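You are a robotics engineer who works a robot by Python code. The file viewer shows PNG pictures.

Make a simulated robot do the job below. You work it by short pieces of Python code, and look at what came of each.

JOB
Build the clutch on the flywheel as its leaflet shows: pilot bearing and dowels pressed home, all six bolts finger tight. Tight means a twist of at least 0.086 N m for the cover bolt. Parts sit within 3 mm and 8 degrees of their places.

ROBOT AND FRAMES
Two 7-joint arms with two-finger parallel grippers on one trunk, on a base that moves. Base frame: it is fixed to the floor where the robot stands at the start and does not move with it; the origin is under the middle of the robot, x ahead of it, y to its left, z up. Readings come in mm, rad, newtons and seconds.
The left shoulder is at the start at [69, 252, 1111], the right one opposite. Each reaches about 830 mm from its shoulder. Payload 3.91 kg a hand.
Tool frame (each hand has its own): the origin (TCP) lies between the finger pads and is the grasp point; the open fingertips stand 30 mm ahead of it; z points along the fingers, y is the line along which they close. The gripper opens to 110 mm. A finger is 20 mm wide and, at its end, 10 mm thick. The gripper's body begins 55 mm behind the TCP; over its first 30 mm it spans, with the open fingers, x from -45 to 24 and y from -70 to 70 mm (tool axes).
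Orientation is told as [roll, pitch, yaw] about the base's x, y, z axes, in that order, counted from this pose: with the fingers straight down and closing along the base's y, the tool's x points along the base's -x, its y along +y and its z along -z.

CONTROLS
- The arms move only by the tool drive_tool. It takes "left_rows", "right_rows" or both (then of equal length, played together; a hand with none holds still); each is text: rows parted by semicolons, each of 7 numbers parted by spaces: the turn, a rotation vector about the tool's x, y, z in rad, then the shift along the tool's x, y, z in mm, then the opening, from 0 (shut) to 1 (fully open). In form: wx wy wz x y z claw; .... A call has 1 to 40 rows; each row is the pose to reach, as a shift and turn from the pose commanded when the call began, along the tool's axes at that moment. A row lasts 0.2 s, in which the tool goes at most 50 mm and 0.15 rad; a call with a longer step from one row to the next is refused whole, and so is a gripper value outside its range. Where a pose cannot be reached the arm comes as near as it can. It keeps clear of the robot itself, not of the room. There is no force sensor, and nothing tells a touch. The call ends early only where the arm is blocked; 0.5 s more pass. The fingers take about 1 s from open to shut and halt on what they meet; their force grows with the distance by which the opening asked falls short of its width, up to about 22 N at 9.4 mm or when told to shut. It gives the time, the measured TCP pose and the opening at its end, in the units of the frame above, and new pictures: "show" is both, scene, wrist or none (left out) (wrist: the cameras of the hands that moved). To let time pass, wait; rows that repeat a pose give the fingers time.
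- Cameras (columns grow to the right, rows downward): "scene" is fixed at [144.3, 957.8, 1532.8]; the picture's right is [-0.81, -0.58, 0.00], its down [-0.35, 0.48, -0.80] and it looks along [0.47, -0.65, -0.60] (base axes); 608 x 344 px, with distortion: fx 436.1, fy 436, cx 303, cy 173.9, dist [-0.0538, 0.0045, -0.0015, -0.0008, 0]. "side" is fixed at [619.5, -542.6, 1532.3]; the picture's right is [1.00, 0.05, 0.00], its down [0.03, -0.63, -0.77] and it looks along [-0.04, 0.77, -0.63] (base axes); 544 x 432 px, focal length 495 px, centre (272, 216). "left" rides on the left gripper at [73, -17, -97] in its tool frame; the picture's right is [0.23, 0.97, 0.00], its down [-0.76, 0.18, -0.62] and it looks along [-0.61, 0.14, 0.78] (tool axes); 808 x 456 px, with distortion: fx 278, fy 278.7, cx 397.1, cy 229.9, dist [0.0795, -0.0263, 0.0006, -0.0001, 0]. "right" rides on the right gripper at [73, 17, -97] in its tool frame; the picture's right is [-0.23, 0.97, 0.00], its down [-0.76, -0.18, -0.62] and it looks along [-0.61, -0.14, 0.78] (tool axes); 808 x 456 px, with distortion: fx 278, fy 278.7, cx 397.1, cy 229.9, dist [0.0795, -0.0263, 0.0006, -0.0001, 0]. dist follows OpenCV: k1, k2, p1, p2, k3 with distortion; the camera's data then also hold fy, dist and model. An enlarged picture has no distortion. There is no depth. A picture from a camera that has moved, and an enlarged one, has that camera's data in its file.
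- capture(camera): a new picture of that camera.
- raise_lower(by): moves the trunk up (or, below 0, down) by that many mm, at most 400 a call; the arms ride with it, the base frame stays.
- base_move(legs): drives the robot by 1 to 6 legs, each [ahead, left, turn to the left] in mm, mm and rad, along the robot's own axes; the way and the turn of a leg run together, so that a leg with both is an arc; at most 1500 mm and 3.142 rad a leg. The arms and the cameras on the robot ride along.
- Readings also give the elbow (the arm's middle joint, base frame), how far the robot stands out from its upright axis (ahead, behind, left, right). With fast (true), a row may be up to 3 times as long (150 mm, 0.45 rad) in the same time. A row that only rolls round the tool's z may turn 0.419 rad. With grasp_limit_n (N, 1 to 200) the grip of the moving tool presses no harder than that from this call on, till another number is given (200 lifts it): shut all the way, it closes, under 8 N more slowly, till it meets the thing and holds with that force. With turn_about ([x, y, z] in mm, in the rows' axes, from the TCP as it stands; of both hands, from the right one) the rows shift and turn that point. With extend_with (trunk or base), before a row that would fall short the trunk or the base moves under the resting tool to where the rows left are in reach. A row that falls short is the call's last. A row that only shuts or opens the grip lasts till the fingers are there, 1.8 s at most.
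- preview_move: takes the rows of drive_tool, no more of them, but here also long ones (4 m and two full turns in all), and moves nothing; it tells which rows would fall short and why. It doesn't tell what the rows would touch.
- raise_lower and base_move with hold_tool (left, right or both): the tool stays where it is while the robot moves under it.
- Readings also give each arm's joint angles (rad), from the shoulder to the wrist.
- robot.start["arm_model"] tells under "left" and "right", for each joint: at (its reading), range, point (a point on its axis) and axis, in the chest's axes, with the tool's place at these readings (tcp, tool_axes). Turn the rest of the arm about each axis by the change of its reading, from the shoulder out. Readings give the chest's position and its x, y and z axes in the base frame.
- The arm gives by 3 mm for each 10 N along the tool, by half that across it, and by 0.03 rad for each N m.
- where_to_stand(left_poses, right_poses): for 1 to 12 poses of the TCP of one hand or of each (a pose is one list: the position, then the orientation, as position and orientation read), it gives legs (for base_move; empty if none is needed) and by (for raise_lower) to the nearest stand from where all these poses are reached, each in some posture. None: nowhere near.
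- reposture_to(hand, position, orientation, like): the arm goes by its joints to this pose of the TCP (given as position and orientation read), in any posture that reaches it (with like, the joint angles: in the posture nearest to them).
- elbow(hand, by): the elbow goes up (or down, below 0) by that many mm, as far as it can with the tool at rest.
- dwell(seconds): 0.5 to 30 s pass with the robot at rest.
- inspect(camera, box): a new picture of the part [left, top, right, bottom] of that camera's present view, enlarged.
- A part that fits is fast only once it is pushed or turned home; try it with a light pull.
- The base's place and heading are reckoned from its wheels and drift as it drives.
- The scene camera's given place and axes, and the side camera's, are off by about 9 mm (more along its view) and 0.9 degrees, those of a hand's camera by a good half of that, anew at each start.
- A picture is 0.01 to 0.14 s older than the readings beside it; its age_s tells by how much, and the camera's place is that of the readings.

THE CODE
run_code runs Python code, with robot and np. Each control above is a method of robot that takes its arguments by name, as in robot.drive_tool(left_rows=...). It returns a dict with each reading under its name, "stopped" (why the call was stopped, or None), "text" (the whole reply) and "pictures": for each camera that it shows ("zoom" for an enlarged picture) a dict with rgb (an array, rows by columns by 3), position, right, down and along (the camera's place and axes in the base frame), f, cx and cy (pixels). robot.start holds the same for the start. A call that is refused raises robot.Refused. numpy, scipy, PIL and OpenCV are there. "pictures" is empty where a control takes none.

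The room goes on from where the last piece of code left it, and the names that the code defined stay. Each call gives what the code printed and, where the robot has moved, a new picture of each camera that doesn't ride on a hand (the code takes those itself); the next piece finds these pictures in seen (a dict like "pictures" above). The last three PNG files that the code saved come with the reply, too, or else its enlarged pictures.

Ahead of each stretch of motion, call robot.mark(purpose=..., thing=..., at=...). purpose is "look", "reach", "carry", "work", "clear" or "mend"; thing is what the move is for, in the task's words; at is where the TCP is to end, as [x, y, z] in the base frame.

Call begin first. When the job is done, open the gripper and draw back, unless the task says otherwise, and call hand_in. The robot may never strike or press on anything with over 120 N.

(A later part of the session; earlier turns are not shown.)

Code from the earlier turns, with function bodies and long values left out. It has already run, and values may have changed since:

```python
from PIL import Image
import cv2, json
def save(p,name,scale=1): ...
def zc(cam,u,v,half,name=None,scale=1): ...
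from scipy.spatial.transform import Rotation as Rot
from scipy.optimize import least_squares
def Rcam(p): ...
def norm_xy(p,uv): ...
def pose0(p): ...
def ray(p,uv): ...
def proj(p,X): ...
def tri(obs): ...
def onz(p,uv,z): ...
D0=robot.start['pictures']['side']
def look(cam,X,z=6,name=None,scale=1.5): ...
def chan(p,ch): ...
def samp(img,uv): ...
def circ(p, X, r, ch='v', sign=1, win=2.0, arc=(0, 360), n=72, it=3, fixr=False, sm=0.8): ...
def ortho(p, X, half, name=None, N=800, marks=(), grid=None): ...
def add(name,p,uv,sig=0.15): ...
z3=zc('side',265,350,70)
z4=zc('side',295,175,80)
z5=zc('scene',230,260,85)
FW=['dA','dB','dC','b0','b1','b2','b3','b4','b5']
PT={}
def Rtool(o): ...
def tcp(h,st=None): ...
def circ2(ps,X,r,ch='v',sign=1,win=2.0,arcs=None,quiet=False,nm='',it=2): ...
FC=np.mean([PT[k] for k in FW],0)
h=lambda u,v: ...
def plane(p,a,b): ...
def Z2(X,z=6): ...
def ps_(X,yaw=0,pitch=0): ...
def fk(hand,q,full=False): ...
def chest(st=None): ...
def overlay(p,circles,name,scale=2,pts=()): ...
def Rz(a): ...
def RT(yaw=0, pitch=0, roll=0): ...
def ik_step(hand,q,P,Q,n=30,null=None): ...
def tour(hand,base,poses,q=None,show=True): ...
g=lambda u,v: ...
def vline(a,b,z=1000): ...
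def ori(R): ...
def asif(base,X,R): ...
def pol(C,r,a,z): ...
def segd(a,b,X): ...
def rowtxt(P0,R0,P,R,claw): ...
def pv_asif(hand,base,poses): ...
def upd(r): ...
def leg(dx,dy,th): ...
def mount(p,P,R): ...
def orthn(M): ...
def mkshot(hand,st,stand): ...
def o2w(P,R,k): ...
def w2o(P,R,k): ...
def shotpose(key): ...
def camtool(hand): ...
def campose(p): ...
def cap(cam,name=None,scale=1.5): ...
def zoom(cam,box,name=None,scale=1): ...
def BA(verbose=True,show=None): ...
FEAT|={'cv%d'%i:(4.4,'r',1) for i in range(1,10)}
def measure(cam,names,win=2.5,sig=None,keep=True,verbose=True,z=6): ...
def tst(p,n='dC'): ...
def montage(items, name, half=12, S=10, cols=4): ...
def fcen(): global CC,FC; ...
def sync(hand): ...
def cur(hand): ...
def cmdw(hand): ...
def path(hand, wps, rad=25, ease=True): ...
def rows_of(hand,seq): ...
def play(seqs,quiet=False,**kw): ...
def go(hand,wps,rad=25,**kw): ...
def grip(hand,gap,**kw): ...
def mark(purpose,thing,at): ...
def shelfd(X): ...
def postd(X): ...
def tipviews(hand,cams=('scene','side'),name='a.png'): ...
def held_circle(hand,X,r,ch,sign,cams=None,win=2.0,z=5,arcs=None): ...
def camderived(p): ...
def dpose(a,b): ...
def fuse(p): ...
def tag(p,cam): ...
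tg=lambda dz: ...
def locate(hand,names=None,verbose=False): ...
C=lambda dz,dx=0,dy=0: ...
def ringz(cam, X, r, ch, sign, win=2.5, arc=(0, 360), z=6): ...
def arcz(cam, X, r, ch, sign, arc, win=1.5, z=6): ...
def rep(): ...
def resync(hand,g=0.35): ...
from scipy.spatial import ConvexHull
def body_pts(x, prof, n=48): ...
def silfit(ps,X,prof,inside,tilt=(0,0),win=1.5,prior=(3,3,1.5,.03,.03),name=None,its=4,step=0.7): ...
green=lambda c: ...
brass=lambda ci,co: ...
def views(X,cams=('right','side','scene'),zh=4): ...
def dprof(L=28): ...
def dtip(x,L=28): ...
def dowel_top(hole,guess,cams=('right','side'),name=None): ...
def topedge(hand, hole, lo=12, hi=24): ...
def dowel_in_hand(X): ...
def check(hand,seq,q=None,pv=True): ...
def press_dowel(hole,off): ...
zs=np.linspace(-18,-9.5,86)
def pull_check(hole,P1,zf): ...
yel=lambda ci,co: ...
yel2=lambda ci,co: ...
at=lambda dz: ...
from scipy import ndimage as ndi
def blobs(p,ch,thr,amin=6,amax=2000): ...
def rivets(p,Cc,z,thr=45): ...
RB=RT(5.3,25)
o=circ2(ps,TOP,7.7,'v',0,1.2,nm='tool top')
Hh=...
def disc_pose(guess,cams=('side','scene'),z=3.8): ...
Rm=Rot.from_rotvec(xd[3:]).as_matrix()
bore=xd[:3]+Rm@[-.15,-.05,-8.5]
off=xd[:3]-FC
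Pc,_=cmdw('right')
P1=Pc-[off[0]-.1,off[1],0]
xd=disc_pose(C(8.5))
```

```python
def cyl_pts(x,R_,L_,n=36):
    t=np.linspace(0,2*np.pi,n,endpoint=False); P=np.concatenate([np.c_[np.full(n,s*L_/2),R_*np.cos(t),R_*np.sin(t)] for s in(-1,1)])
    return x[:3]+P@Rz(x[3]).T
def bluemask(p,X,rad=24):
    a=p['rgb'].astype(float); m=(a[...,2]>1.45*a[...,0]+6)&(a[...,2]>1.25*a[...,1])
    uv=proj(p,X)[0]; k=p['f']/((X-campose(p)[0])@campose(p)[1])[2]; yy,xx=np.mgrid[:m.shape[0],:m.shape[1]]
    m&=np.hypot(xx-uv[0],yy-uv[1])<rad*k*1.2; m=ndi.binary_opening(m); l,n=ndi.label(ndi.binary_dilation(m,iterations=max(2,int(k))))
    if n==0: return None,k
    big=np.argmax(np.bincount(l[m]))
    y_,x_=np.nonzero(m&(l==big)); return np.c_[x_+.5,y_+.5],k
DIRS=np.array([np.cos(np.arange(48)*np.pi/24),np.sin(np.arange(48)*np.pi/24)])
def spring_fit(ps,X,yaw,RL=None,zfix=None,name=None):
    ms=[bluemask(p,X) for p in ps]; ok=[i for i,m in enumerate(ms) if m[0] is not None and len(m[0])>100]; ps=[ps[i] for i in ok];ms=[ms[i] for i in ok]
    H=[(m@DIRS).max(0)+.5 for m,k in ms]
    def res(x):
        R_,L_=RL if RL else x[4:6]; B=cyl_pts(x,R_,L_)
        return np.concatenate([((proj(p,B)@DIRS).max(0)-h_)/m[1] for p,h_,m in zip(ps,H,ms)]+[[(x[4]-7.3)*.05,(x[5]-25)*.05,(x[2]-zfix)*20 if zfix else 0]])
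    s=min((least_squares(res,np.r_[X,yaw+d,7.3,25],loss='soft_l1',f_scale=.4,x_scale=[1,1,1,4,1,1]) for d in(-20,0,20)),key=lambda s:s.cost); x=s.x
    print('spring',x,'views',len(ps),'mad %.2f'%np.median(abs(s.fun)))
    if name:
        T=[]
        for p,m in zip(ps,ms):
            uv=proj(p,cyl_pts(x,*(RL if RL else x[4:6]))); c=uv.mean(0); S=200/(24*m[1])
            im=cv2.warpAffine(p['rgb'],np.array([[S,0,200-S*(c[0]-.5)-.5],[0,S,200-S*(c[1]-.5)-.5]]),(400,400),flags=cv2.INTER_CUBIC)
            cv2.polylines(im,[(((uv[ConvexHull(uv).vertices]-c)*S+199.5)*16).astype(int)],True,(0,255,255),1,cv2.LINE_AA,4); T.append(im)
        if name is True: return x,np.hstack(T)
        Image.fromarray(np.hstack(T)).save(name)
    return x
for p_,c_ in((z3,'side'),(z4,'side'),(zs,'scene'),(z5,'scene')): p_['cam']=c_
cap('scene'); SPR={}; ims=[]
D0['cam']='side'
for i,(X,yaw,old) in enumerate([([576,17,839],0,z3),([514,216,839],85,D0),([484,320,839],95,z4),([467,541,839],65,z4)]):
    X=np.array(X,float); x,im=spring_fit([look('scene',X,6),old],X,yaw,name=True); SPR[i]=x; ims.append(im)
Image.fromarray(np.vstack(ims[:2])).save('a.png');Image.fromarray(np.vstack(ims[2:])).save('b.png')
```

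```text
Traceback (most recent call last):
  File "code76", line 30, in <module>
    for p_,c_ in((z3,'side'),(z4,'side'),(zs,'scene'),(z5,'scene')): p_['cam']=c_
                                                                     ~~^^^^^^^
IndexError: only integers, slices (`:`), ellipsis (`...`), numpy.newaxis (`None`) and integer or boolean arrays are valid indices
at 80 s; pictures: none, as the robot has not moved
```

```python
for p_,c_ in((z3,'side'),(z4,'side'),(z5,'scene')): p_['cam']=c_
cap('scene'); SPR={}; ims=[]
D0['cam']='side'
for i,(X,yaw,old) in enumerate([([576,17,839],0,z3),([514,216,839],85,D0),([484,320,839],95,z4),([467,541,839],65,z4)]):
    X=np.array(X,float); x,im=spring_fit([look('scene',X,6) if i<3 else z5,old],X,yaw,name=True); SPR[i]=x; ims.append(im)
Image.fromarray(np.vstack(ims[:2])).save('a.png');Image.fromarray(np.vstack(ims[2:])).save('b.png')
```

```text
spring [575.04  18.09 838.88 -11.61   6.86  26.35] views 2 mad 0.20
spring [522.7  198.86 822.42  79.45   7.11  25.05] views 1 mad 0.24
spring [484.72 320.82 838.58  88.82   7.07  25.72] views 2 mad 0.20
spring [468.75 542.86 838.4   68.61   6.98  25.98] views 2 mad 0.20
Traceback (most recent call last):
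  File "code77", line 7, in <module>
    Image.fromarray(np.vstack(ims[:2])).save('a.png');Image.fromarray(np.vstack(ims[2:])).save('b.png')
                    ~~~~~~~~~^^^^^^^^^
ValueError: all the input array dimensions except for the concatenation axis must match exactly, but along dimension 1, the array at index 0 has size 800 and the array at index 1 has size 400
at 80 s; pictures: 679_zoom.png, 680_zoom.png, 681_zoom.png
```

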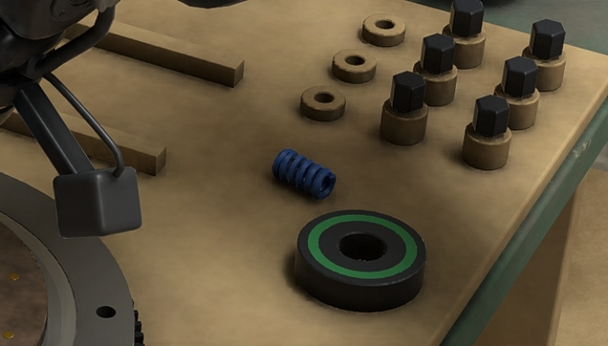

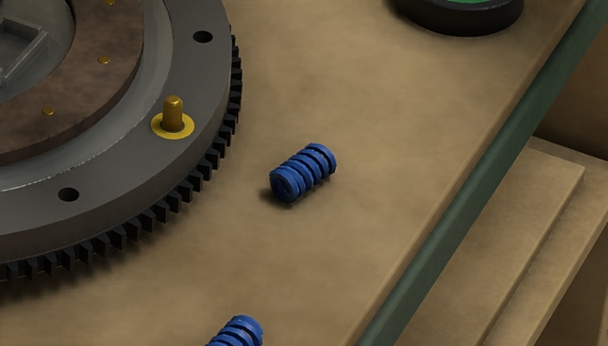

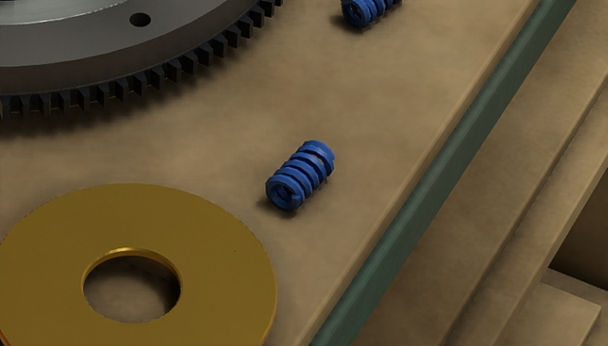

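```python
SPR[1]=spring_fit([look('scene',[514,216,839],6)],np.array([514,216,838.6]),80,RL=(7,26),zfix=838.6)
def spring_target(x): return np.array([x[0],x[1],838.6-1.8+30]),RT(x[3]-90)
Pc,_=cmdw('right')
mark('clear','friction disc',Pc+[-45,0,55])
play({'right':[(Pc+[0,0,.5],RB,46/110)]},quiet=True)
G,RG=spring_target(SPR[0])
seq=path('right',[(Pc+[-12,0,22],RB,46,15),(Pc+[-55,-8,55],RB,46,35),(G+[0,10,55],RG,36),(G+[0,0,25],RG,36,25),(G,RG,36,12)],rad=20)
q,ms,mp=check('right',seq)
mark('reach','spring',G); play({'right':seq})
def spring_in_hand(x,name='a.png'):
    cap('right'); P,R=cur('right'); p=look('right',x[:3],3.5)
    xs=spring_fit([p],x[:3],x[3],RL=(7,26),zfix=x[2],name=name); print('in tool',(xs[:3]-P)@R,'angle',xs[3]-x[3]); return (xs[:3]-P)@R
Ts=spring_in_hand(np.r_[SPR[0][:2],838.6,SPR[0][3]])
xd=disc_pose(C(8.5)); DISC=xd.copy()
X=C(74); ps=views(X,('side','scene')); o=circ2(ps,X,8.2,'v',0,1.5,nm='tool top'); print(o[0]-FC); look('side',C(10),5,'b.png',2);
```

```text
spring [514.19 215.76 838.6   80.74   7.3   25.  ] views 1 mad 0.32
rows 22 clear of shelf 97 post 391 joint margin 0.24 err 0 q [ 1.82  1.63 -1.49  2.09 -1.65  1.41 -0.55] elbow [ 346. -183. 1108.] every row is in reach
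right t 86.1 at [576.11  17.31 867.5 ] err [ 1.07 -0.79  0.7 ] mrad [0.2 1.  2.7] gap 35.6 q [ 1.65  1.63 -1.33  2.09 -1.64  1.4  -0.55] elb [ 346. -183. 1114.]
spring [575.11  18.17 838.6  -11.09   7.3   25.  ] views 1 mad 0.21
in tool [ 0.95 -0.36 28.75] angle 0.5219531155671131
disc-FC [-0.13  0.27  8.01] deg [-0.03 -0.01 -0.03] n [9, 11] mad 0.08
tool top [671.76 259.75 939.54] r [8.3  8.14] e [0.05 0.05] mad [0.11 0.06]
[-0.41  0.05 74.56]
at 86 s; pictures: scene, side, a.png, b.png
```

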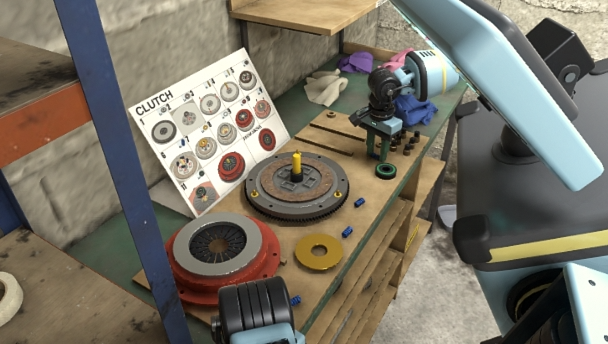

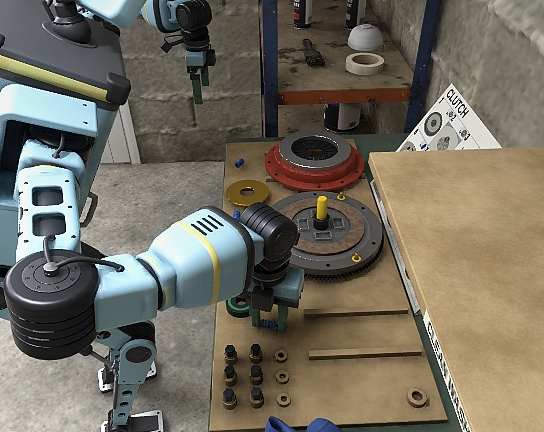

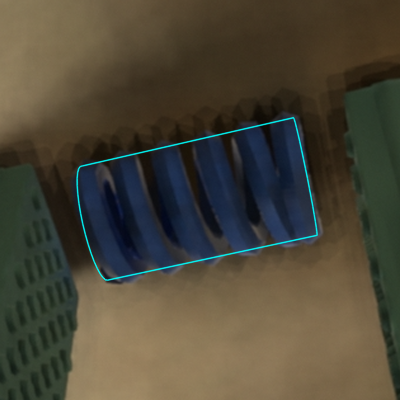

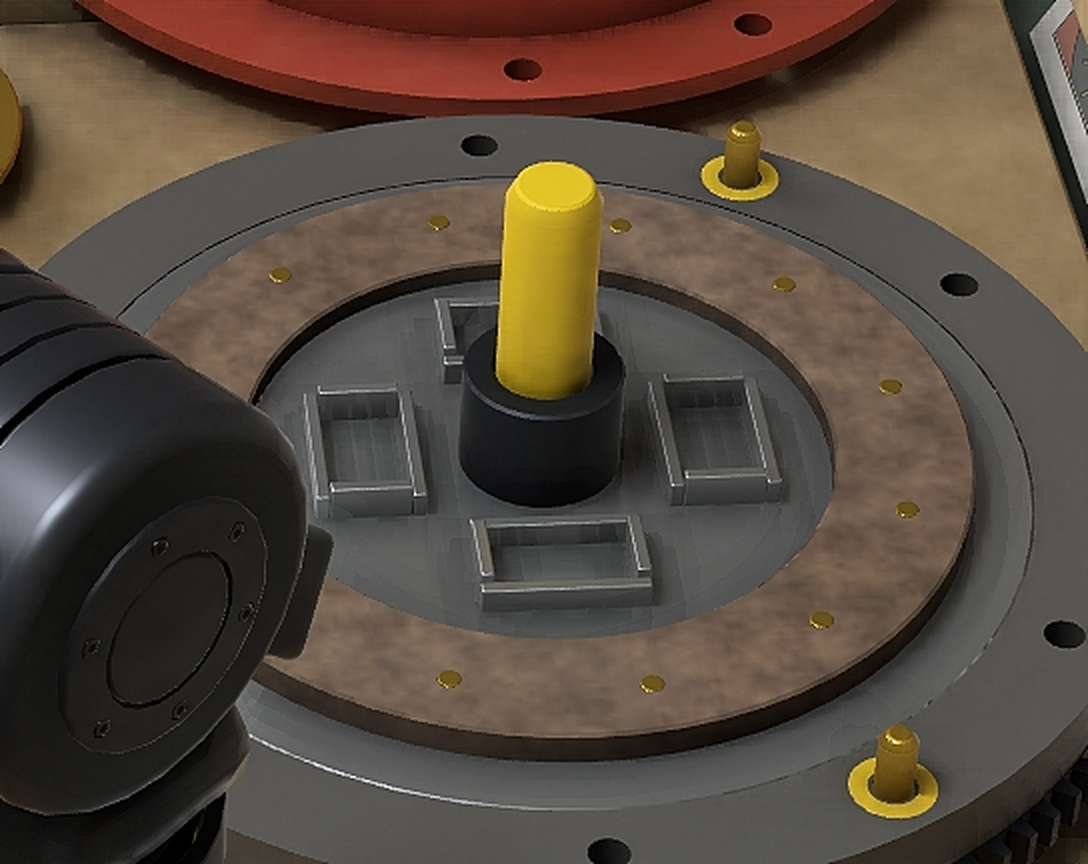

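```python
PR=36.8; PZ=FC[2]+9.8
def pocket(a,z=None): return pol(DISC,PR,a,PZ if z is None else z)
def rect(a,l,w,z): 
    c=pocket(a,z); return [c+Rz(a)@[sx*w/2,sy*l/2,0] for sx,sy in((1,1),(1,-1),(-1,-1),(-1,1))]
def drawrects(p,name,scale=2,angs=(5.26,95.26,185.26,-84.74),extra=()):
    im=cv2.resize(p['rgb'],None,fx=scale,fy=scale,interpolation=cv2.INTER_CUBIC)
    for a in angs:
        for l,w,z,col in((29,17,PZ,(0,255,255)),(29,17,FC[2]+4,(255,0,255))):
            cv2.polylines(im,[((proj(p,np.array(rect(a,l,w,z)))*scale-.5)*16).astype(int)],True,col,1,cv2.LINE_AA,4)
    Image.fromarray(im).save(name)
drawrects(look('side',C(10),6),'a.png'); drawrects(look('scene',C(10),6),'b.png')
```

```text
at 86 s; pictures: a.png, b.png
```

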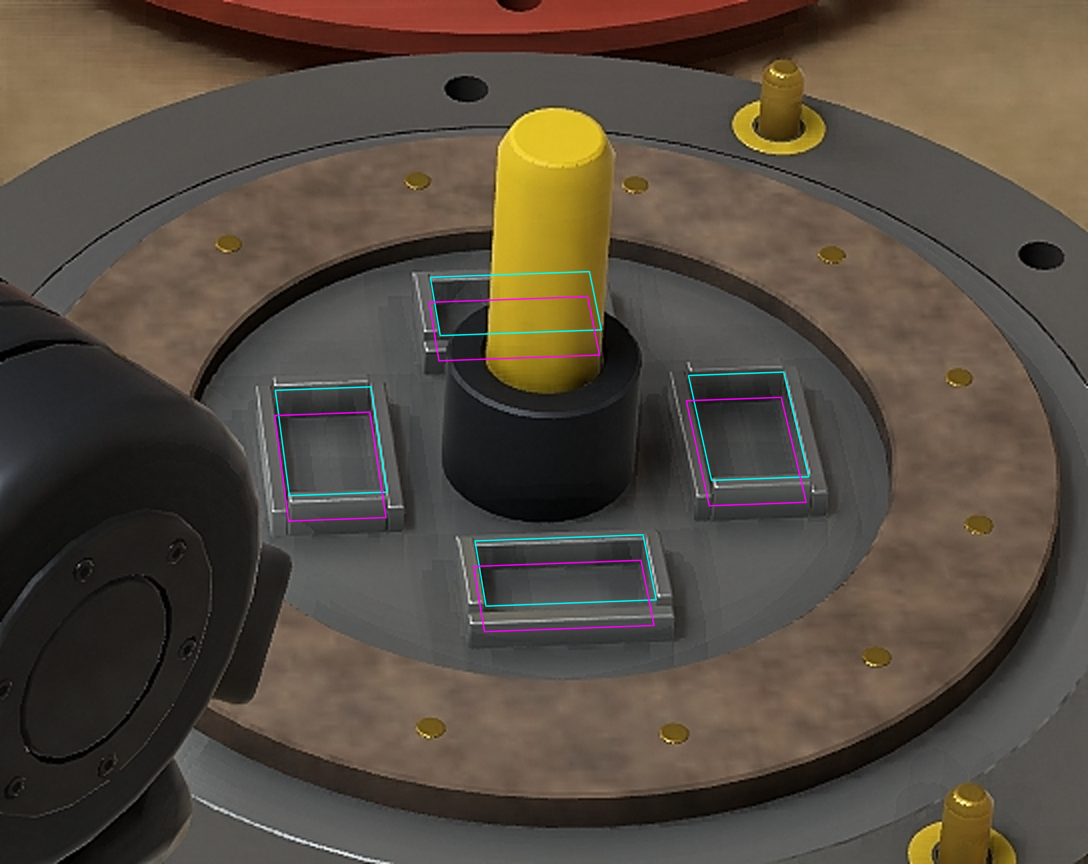

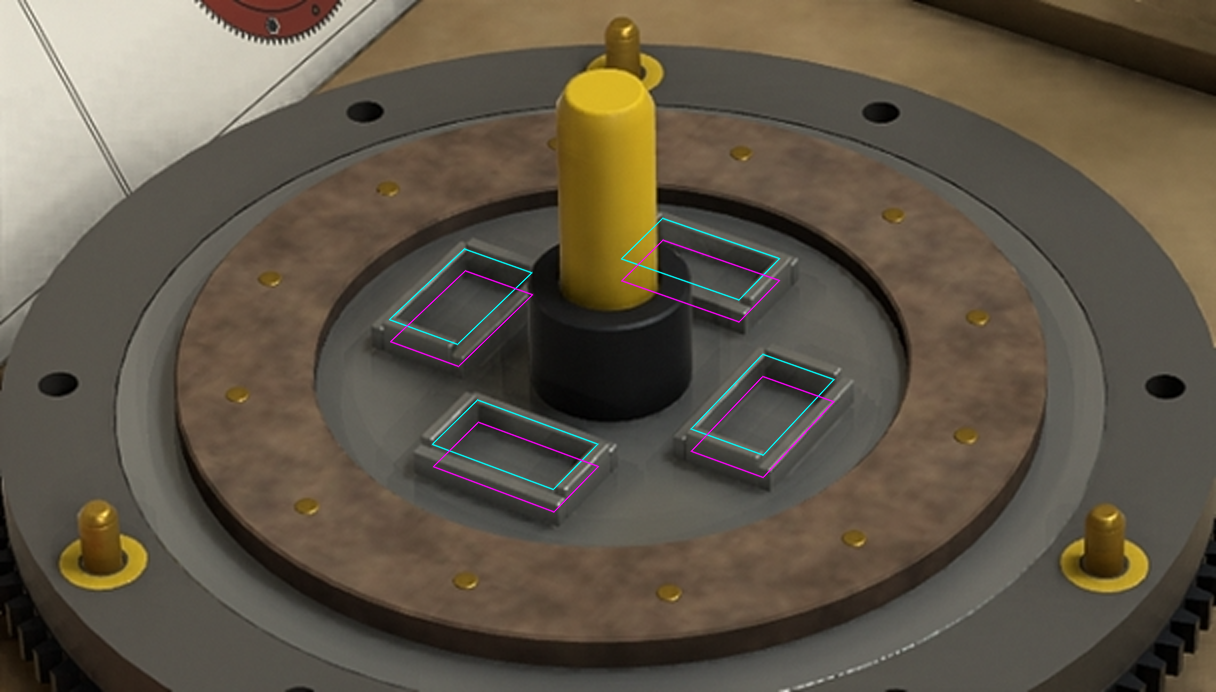

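```python
RIV={}
for k in range(12):
    n='rv%d'%k; PT[n]=pol(DISC,77.88,15.22+30*k,DISC[2]); FEAT[n]=(2.5,'y',-1)
RVN=['rv%d'%k for k in range(12)]
def carry_spring(a,yaw,Ts,via=()):
    RS=RT(yaw); Ts=np.array([Ts[0],0,Ts[2]]); tgt=pocket(a,FC[2]+22)-RS@Ts; Pc,Rc=cmdw('right')
    seq=path('right',[(Pc+[0,0,25],Rc,0,14),(np.array([Pc[0],Pc[1],tgt[2]+22]),Rc,0,40)]+[(np.array([v[0],v[1],tgt[2]+22]),RS,0) for v in via]+[(tgt+[0,0,22],RS,0,40),(tgt,RS,0,10)],rad=25)
    q,ms,mp=check('right',seq); assert ms>10 and mp>20
    dmin=min(np.hypot(*(s[0]+s[1]@[a_,b_,0]-FC)[:2]) for s in seq for a_ in(-10,10) for b_ in(-28,0,28)); print('finger to tool axis',dmin); assert dmin>20
    mark('carry','spring',tgt-[0,0,10]); play({'right':seq})
    locate('right',FW[3:]+RVN); P,R=cur('right'); X=P+R@Ts; p=look('right',X,3.5)
    xs=spring_fit([p],X,yaw+90,RL=(7,26),zfix=X[2]); off=xs[:3]-pocket(a,FC[2]+11); print('offset',off,'in tool',(xs[:3]-P)@R)
    drawrects(p,'a.png',1.5,[a]); return off,RS
grip('right',0)
off,RS=carry_spring(-84.74,-84.74,Ts)
cap('side');look('side',pocket(-84.74),6,'b.png',2);
```

```text
right t 86.7 at [576.21  17.31 867.5 ] err [ 1.17 -0.79  0.7 ] mrad [0.2 1.  2.7] gap 27.3 q [ 1.65  1.63 -1.33  2.09 -1.65  1.4  -0.55] elb [ 346. -183. 1114.]
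rows 12 clear of shelf 61 post 408 joint margin 0.29 err 0 q [ 1.91  0.95 -1.36  1.72 -1.66  1.65 -0.56] elbow [ 512.  -38. 1083.] every row is in reach
finger to tool axis 27.474877878396356
right t 89.6 at [676.33 222.05 914.7 ] err [ 0.83 -0.33 -1.03] mrad [ 1.7  3.2 -1.7] gap 27.3 q [ 1.89  0.95 -1.33  1.72 -1.67  1.67 -0.56] elb [ 509.  -38. 1080.]
located by ['b3', 'b5', 'rv0', 'rv5', 'rv6', 'rv7', 'rv10', 'rv11'] d [-0.06  0.05 -0.06 -1.43  0.37 -1.04] rms 0.07 true-cmd [-0.21  0.11 -1.47 -0.69  3.62 -3.22]
spring [675.87 222.36 885.51  11.52   7.3   25.  ] views 1 mad 0.54
offset [ 0.46 -0.96  9.52] in tool [-0.16  0.68 28.75]
at 90 s; pictures: scene, side, a.png, b.png
```

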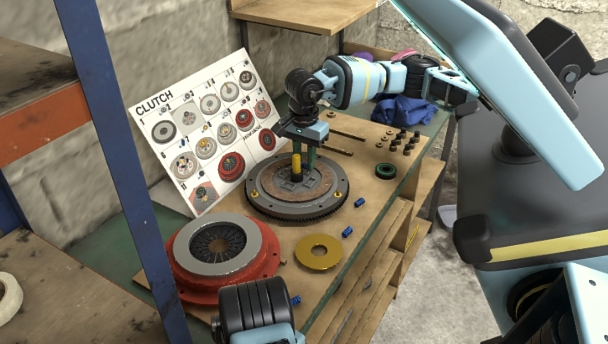

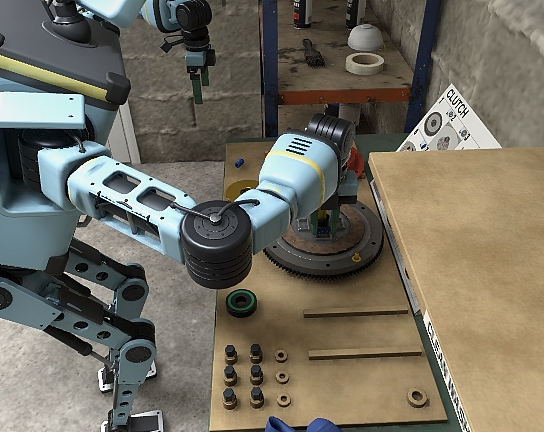

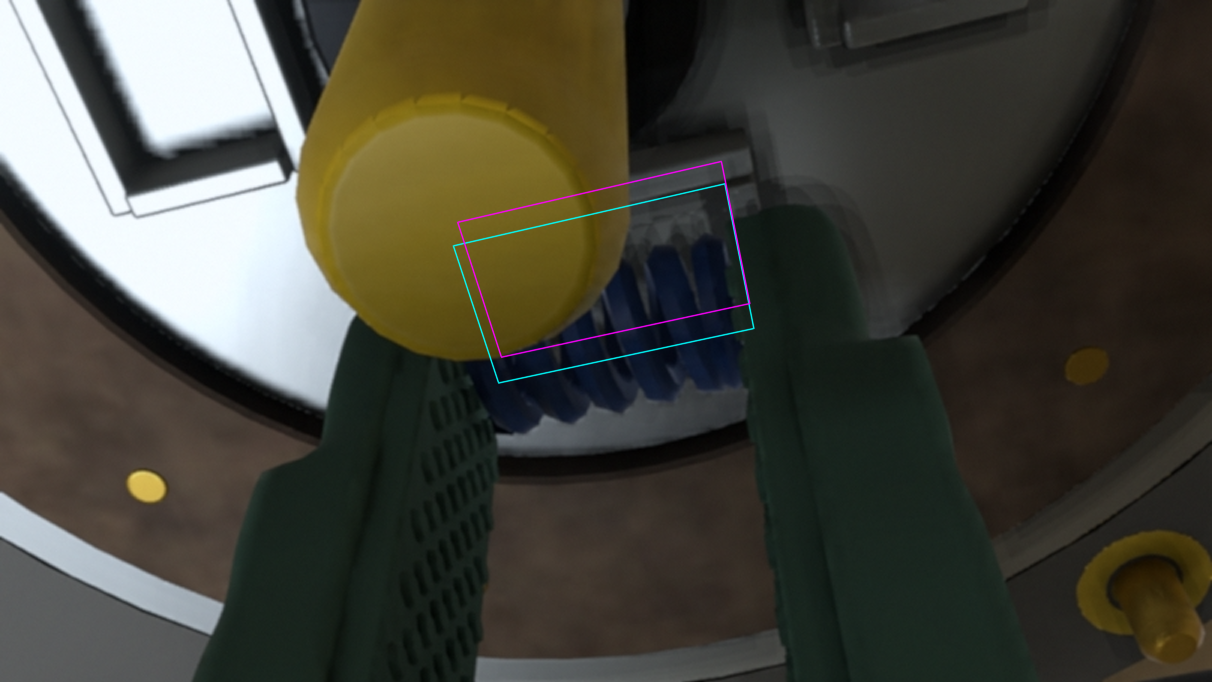

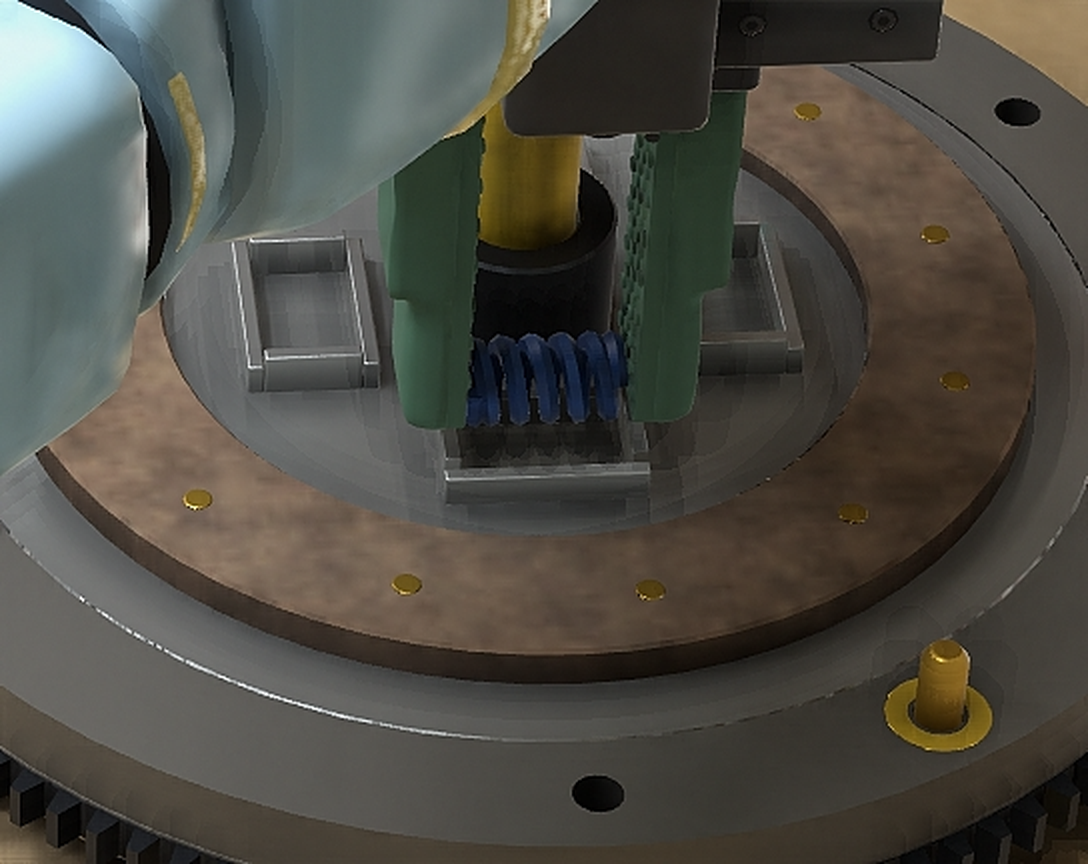

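```python
def lower_spring(a,Ts,RS):
    P,R=cur('right'); off=P+R@[Ts[0],0,Ts[2]]-pocket(a,FC[2]+11); print('off',off)
    Pc,_=cmdw('right'); P1=Pc-[off[0],off[1],0]; dz=P[2]-30-(FC[2]+11.0)
    go('right',[(P1-[0,0,dz*.4],RS,0,3),(P1-[0,0,dz],RS,0,2.5)])
    locate('right',FW[3:]+RVN); P,R=cur('right'); print('tips',P[2]-30-FC[2],'off',P+R@[Ts[0],0,Ts[2]]-pocket(a,FC[2]+11))
lower_spring(-84.74,Ts,RS)
cap('side');look('side',pocket(-84.74),6,'b.png',2);
```

```text
off [-0.31  0.09  9.53]
right t 90.9 at [676.43 221.75 908.1 ] err [ 0.62 -0.55  0.64] mrad [ 1.7  3.2 -1.7] gap 27.3 q [ 1.87  0.95 -1.33  1.72 -1.68  1.66 -0.56] elb [ 508.  -37. 1074.]
located by ['b3', 'b5', 'rv0', 'rv5', 'rv6', 'rv7', 'rv10', 'rv11'] d [-0.8   0.43 -0.42 -0.86  0.53 -0.78] rms 0.06 true-cmd [-0.69 -0.31 -0.16 -0.5   4.19 -3.22]
tips 12.30902071178184 off [-0.5  -0.41  2.56]
at 91 s; pictures: scene, side, b.png
```

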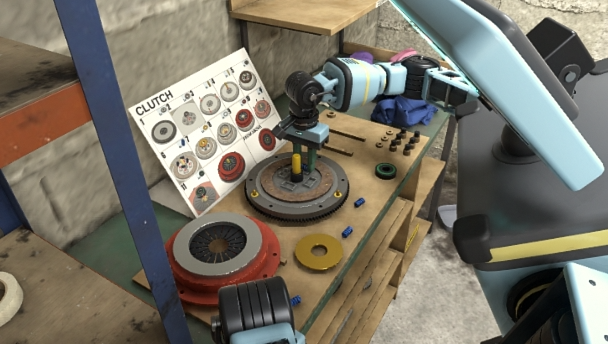

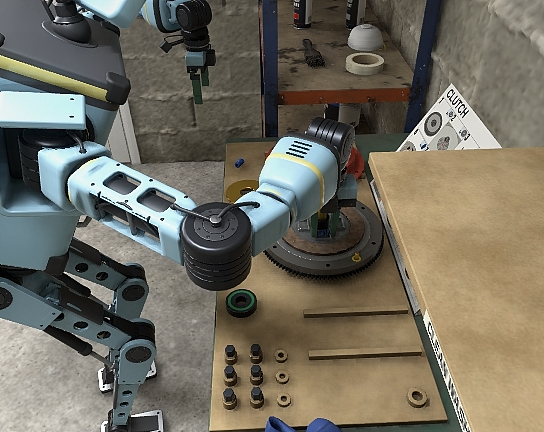

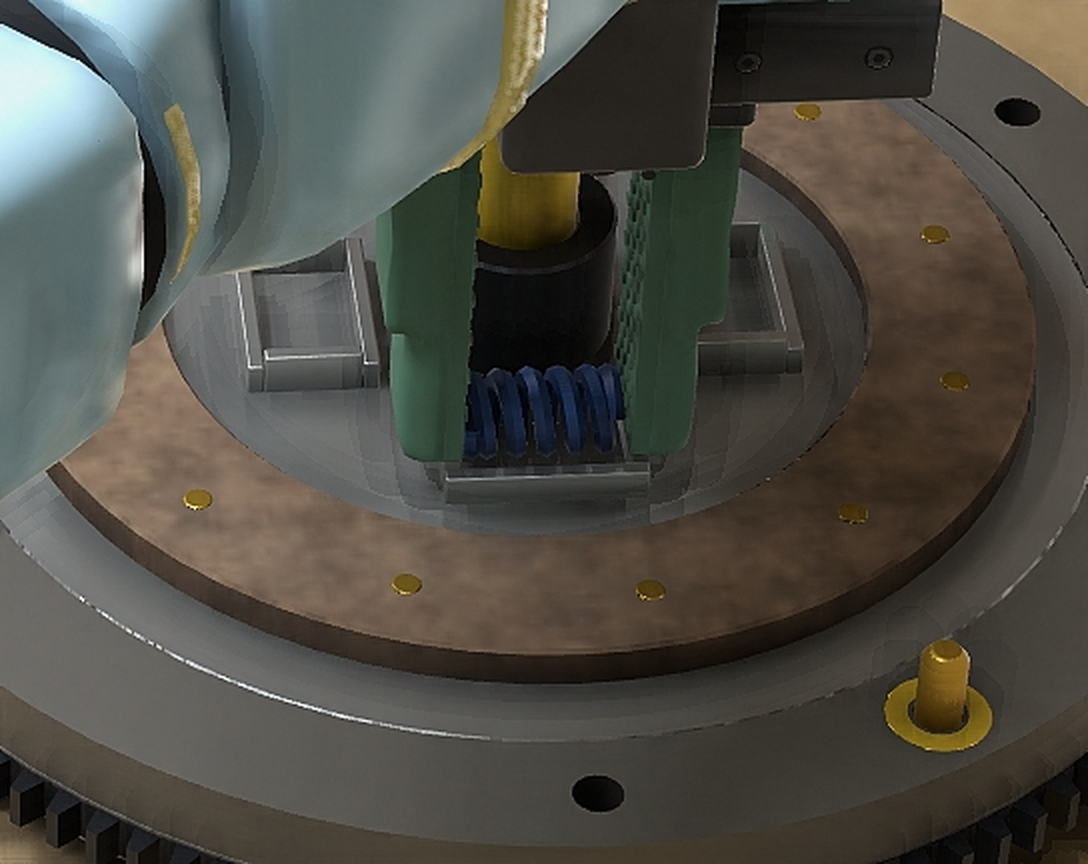

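```python
def release_and_reach(xs,via=(),top=925):
    Pc,Rc=cmdw('right'); mark('clear','spring',Pc+[0,0,30])
    play({'right':[(Pc,Rc,34/110)]},quiet=True)
    G,RG=spring_target(xs)
    seq=path('right',[(Pc+[0,0,14],Rc,35,12),(np.array([Pc[0],Pc[1],top+5]),Rc,36,30)]+[(np.array([v[0],v[1],top+5]),Rc if len(v)<3 else RT(v[2]),36) for v in via]+[(np.array([G[0],G[1],top]),RG,36),(G+[0,0,22],RG,36,25),(G,RG,36,12)],rad=20)
    q,ms,mp=check('right',seq); assert ms>10 and mp>20
    dmin=min(np.hypot(*(s[0]+s[1]@[a_,b_,0]-FC)[:2]) for s in seq for a_ in(-10,10) for b_ in(-33,-18,18,33)); print('finger to tool axis',dmin); assert dmin>20
    mark('reach','spring',G); play({'right':seq})
    return spring_in_hand(np.r_[xs[:2],838.6,xs[3]])
def check_spring(a,cams=('side','scene'),name='b.png'):
    X=pocket(a,FC[2]+11); ps=views(X,cams); xs=spring_fit(ps,X,a+90,RL=(7,26),name=name); print('spring-pocket',xs[:3]-X,'deg',xs[3]-a-90)
Ts=release_and_reach(SPR[1],via=[(615,215)])
check_spring(-84.74); look('side',C(10),6,'c.png',2);
```

```text
rows 17 clear of shelf 67 post 404 joint margin 0.17 err 0 q [ 1.8   1.13 -1.46  2.32 -1.76  1.55 -1.45] elbow [ 474.  -90. 1070.] every row is in reach
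finger to tool axis 31.511902768246888
right t 95.6 at [514.66 214.48 867.9 ] err [ 0.46 -1.28  1.1 ] mrad [5.3 1.2 5. ] gap 36.1 q [ 1.76  1.14 -1.41  2.33 -1.75  1.57 -1.46] elb [ 469.  -87. 1062.]
spring [514.87 215.98 838.6   80.34   7.3   25.  ] views 1 mad 0.14
in tool [-0.45  1.59 28.41] angle -0.40070293419201164
spring [674.56 222.04 876.84   4.7    7.3   25.  ] views 2 mad 0.39
spring-pocket [-0.85 -1.28  0.85] deg -0.5587915815503237
at 96 s; pictures: scene, side, a.png, b.png, c.png
```

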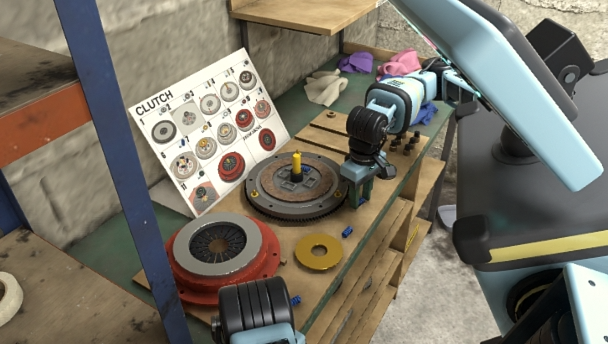

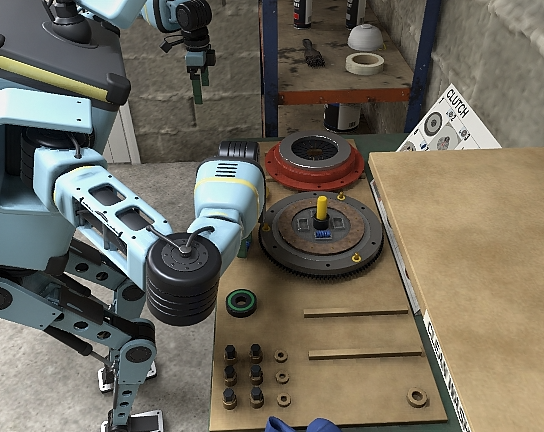

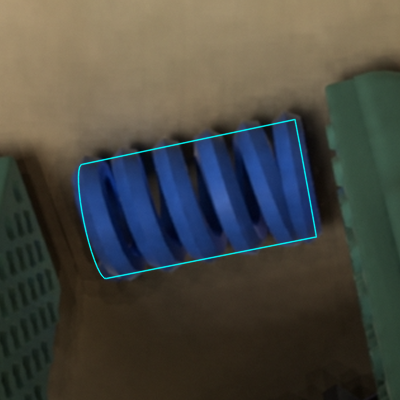

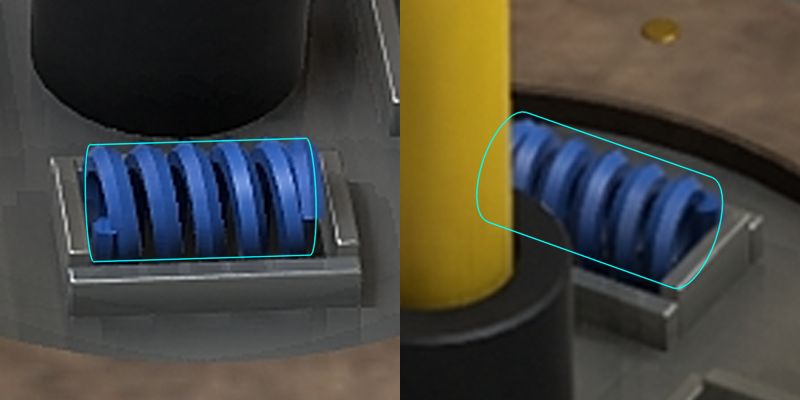

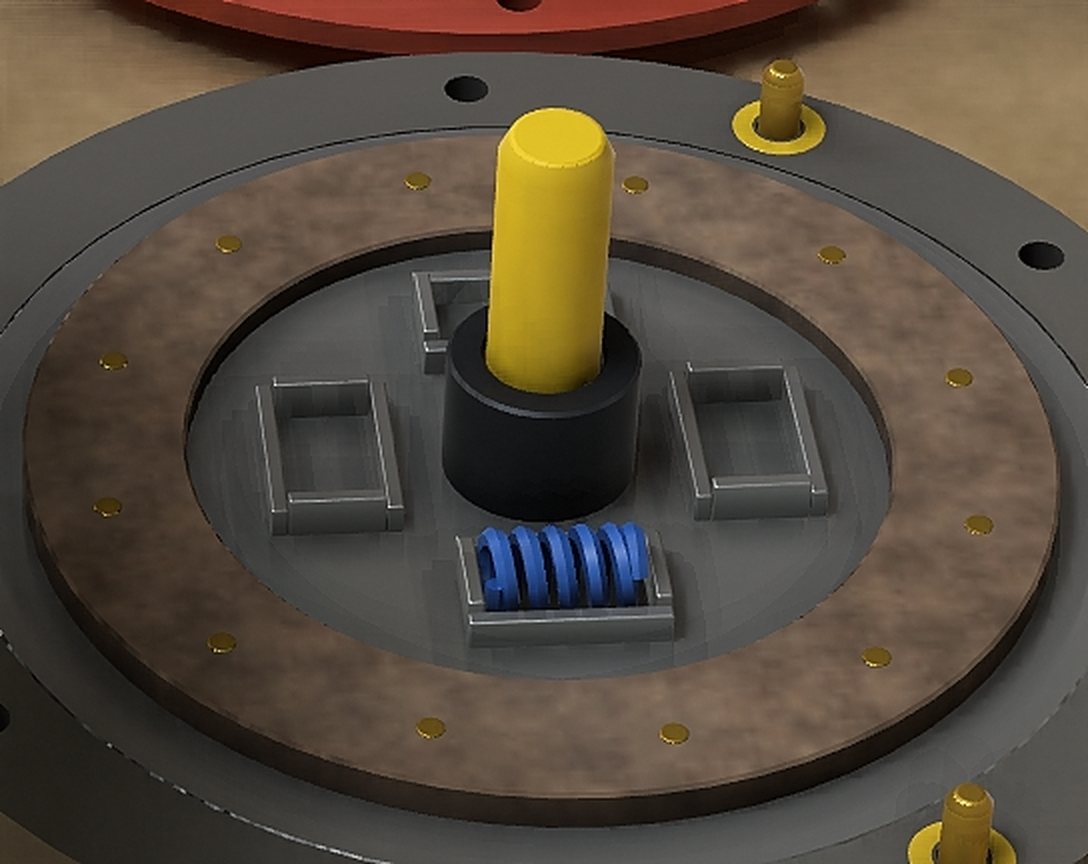

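```python
grip('right',0)
off,RS=carry_spring(185.26,5.26,Ts)
P,R=cur('right'); o2=P+R@[Ts[0],0,Ts[2]]-pocket(185.26,FC[2]+11)
if np.linalg.norm((off-o2)[:2])<1.0:
    lower_spring(185.26,Ts,RS); cap('scene');look('scene',pocket(185.26),6,'b.png',2); cap('right'); drawrects(look('right',pocket(185.26),4),'c.png',1.5,[185.26])
else: print('disagree',off,o2)
```

```text
right t 96.1 at [514.66 214.58 867.8 ] err [ 0.46 -1.18  1.  ] mrad [-3.6 -3.5  6. ] gap 27.0 q [ 1.76  1.14 -1.41  2.33 -1.76  1.57 -1.45] elb [ 470.  -89. 1063.]
rows 10 clear of shelf 93 post 393 joint margin 0.17 err 0 q [ 1.95  0.92 -1.42  1.85 -1.63  1.64 -1.96] elbow [ 518.  -28. 1088.] every row is in reach
finger to tool axis 27.357489261327636
right t 98.4 at [634.34 256.22 916.3 ] err [-0.6  -0.33  0.91] mrad [-3.6 -4.3  2.5] gap 27.0 q [ 1.9   0.92 -1.35  1.86 -1.66  1.68 -1.96] elb [ 513.  -26. 1075.]
located by ['b1', 'b4', 'b5', 'rv2', 'rv3', 'rv4', 'rv5', 'rv6', 'rv7', 'rv8', 'rv9'] d [-0.63  0.15  0.72 -0.56  1.38 -0.94] rms 0.05 true-cmd [-0.94 -0.65  1.11 -4.3  -3.1   1.88]
spring [634.08 255.88 888.09  94.61   7.3   25.  ] views 1 mad 0.20
offset [-1.31 -0.72 12.11] in tool [ 0.    0.09 28.4 ]
off [-0.85 -0.77 12.11]
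right t 99.7 at [636.24 257.33 906.9 ] err [0.44 0.01 2.02] mrad [ 0.3 -3.   2.5] gap 27.0 q [ 1.88  0.91 -1.36  1.85 -1.67  1.66 -1.96] elb [ 517.  -24. 1073.]
located by ['b1', 'b4', 'b5', 'rv2', 'rv3', 'rv4', 'rv5', 'rv6', 'rv7', 'rv8', 'rv9'] d [-0.5   0.22 -0.01 -1.06  0.42 -1.23] rms 0.05 true-cmd [-0.54 -0.34  1.59 -1.96 -3.22  0.86]
tips 11.487635809338485 off [0.4  0.38 2.08]
at 100 s; pictures: scene, side, a.png, b.png, c.png
```

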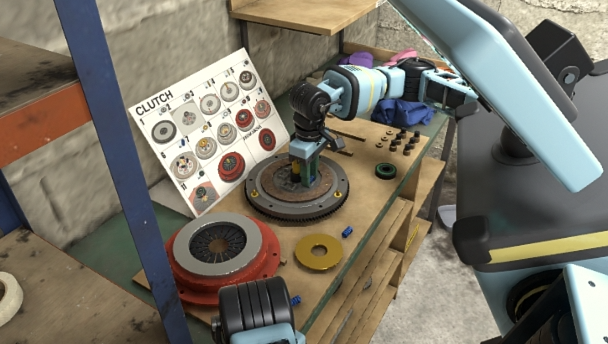

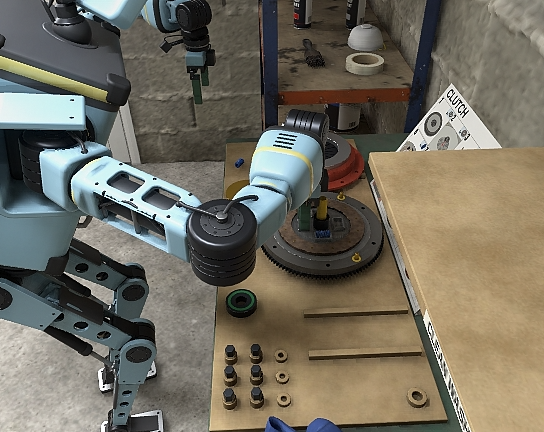

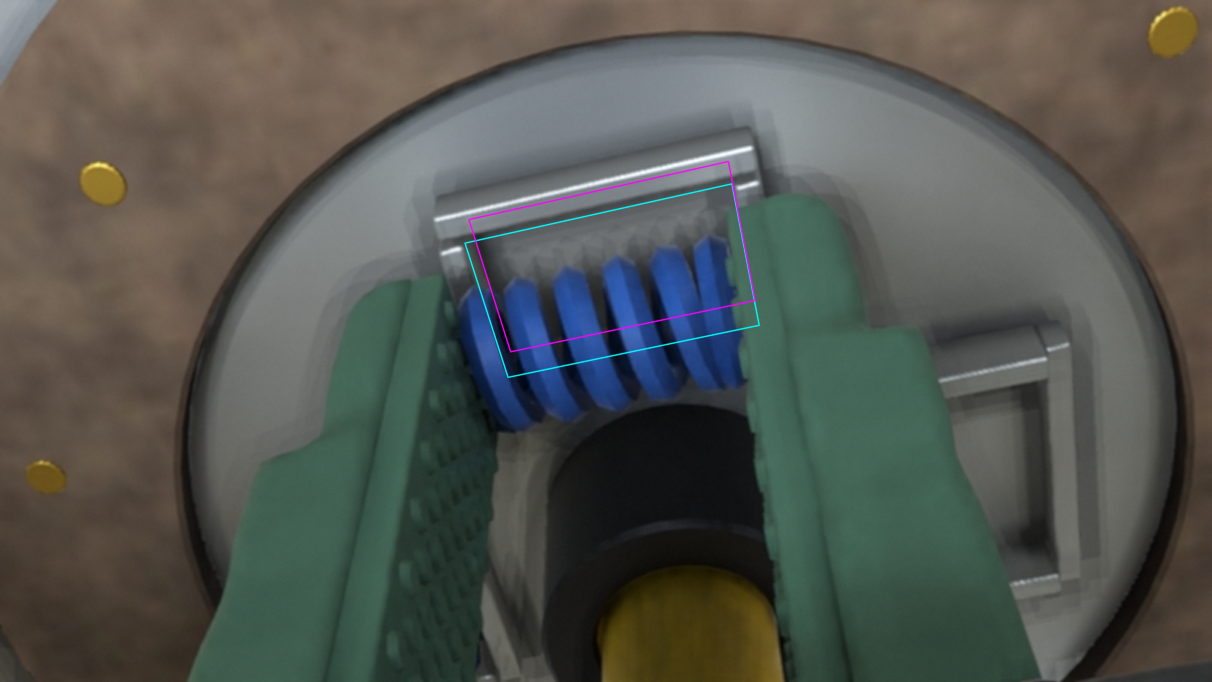

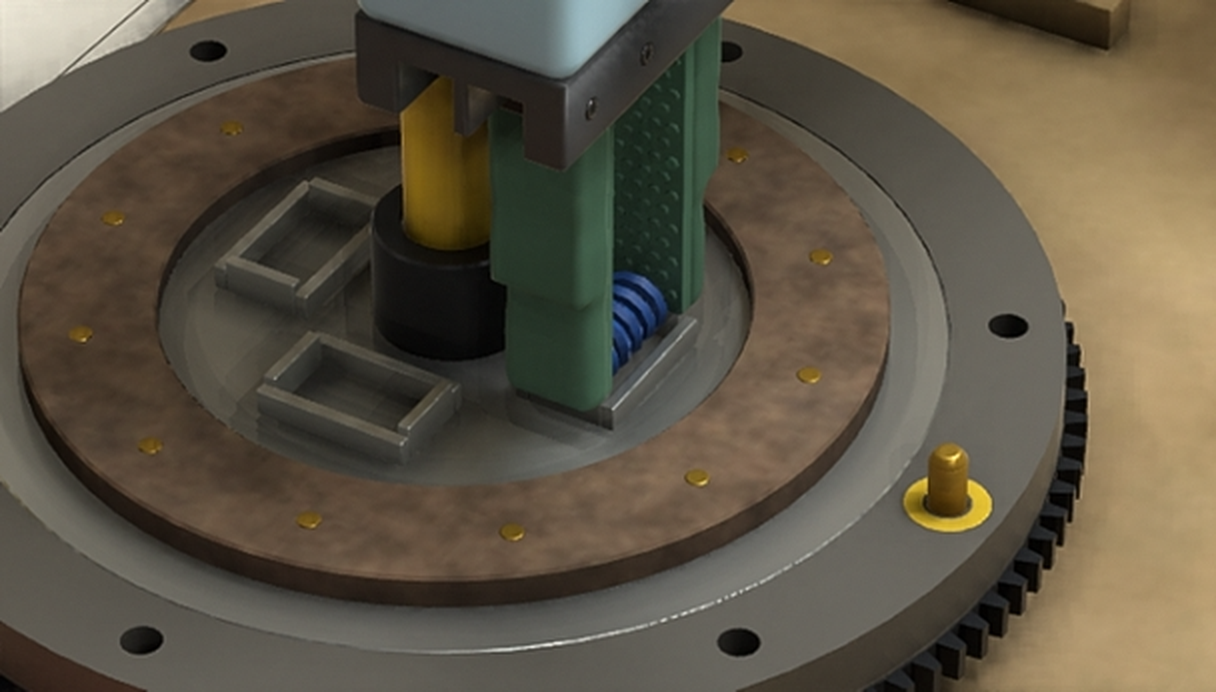

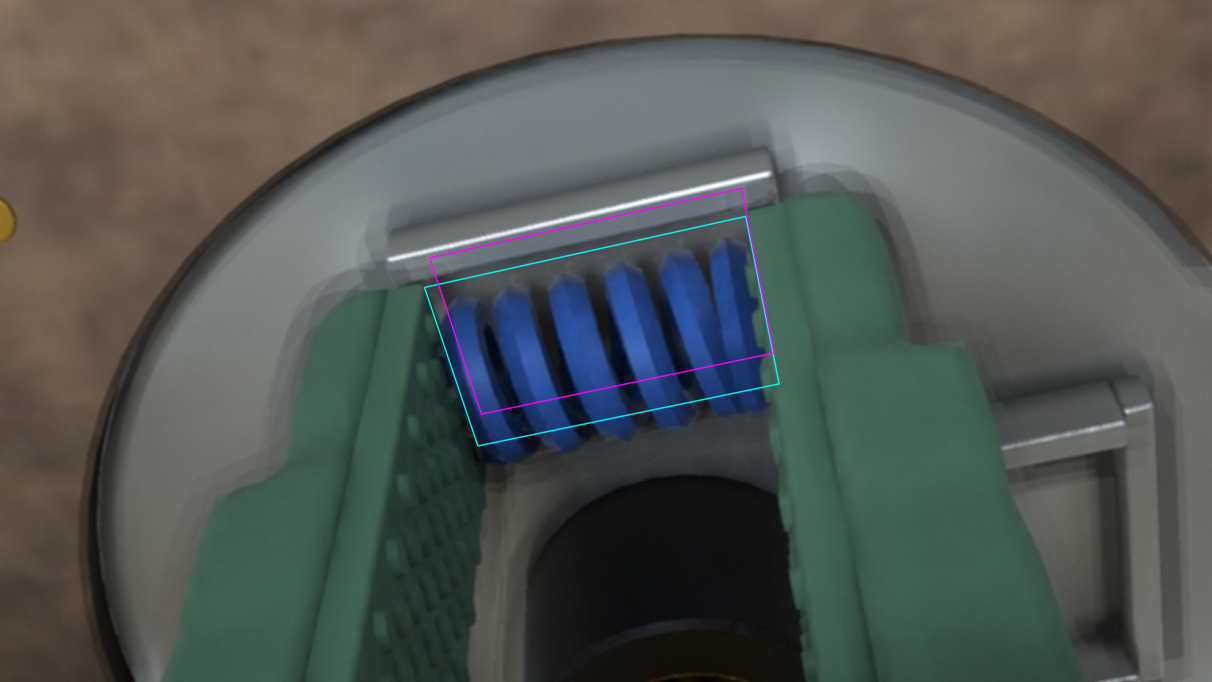

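```python
Ts=release_and_reach(SPR[2])
check_spring(185.26,('side',)); look('side',C(10),6,'c.png',2);
```

```text
rows 10 clear of shelf 96 post 324 joint margin 0.24 err 0 q [ 1.86  0.77 -1.52  2.26 -1.75  1.59 -1.29] elbow [ 534.   16. 1056.] every row is in reach
finger to tool axis 31.450040919108428
right t 102.9 at [485.5  320.03 866.1 ] err [ 0.78 -0.79 -0.7 ] mrad [-2.9  4.1  6.9] gap 35.9 q [ 1.78  0.77 -1.44  2.25 -1.78  1.65 -1.32] elb [ 526.   12. 1040.]
spring [485.   322.16 838.6   88.99   7.3   25.  ] views 1 mad 0.19
in tool [-0.39  2.52 26.82] angle 0.16574648428765215
spring [636.16 277.11 860.14 277.37   7.3   25.  ] views 1 mad 0.45
spring-pocket [  0.77  20.52 -15.84] deg 2.111899178167846
at 103 s; pictures: scene, side, a.png, b.png, c.png
```

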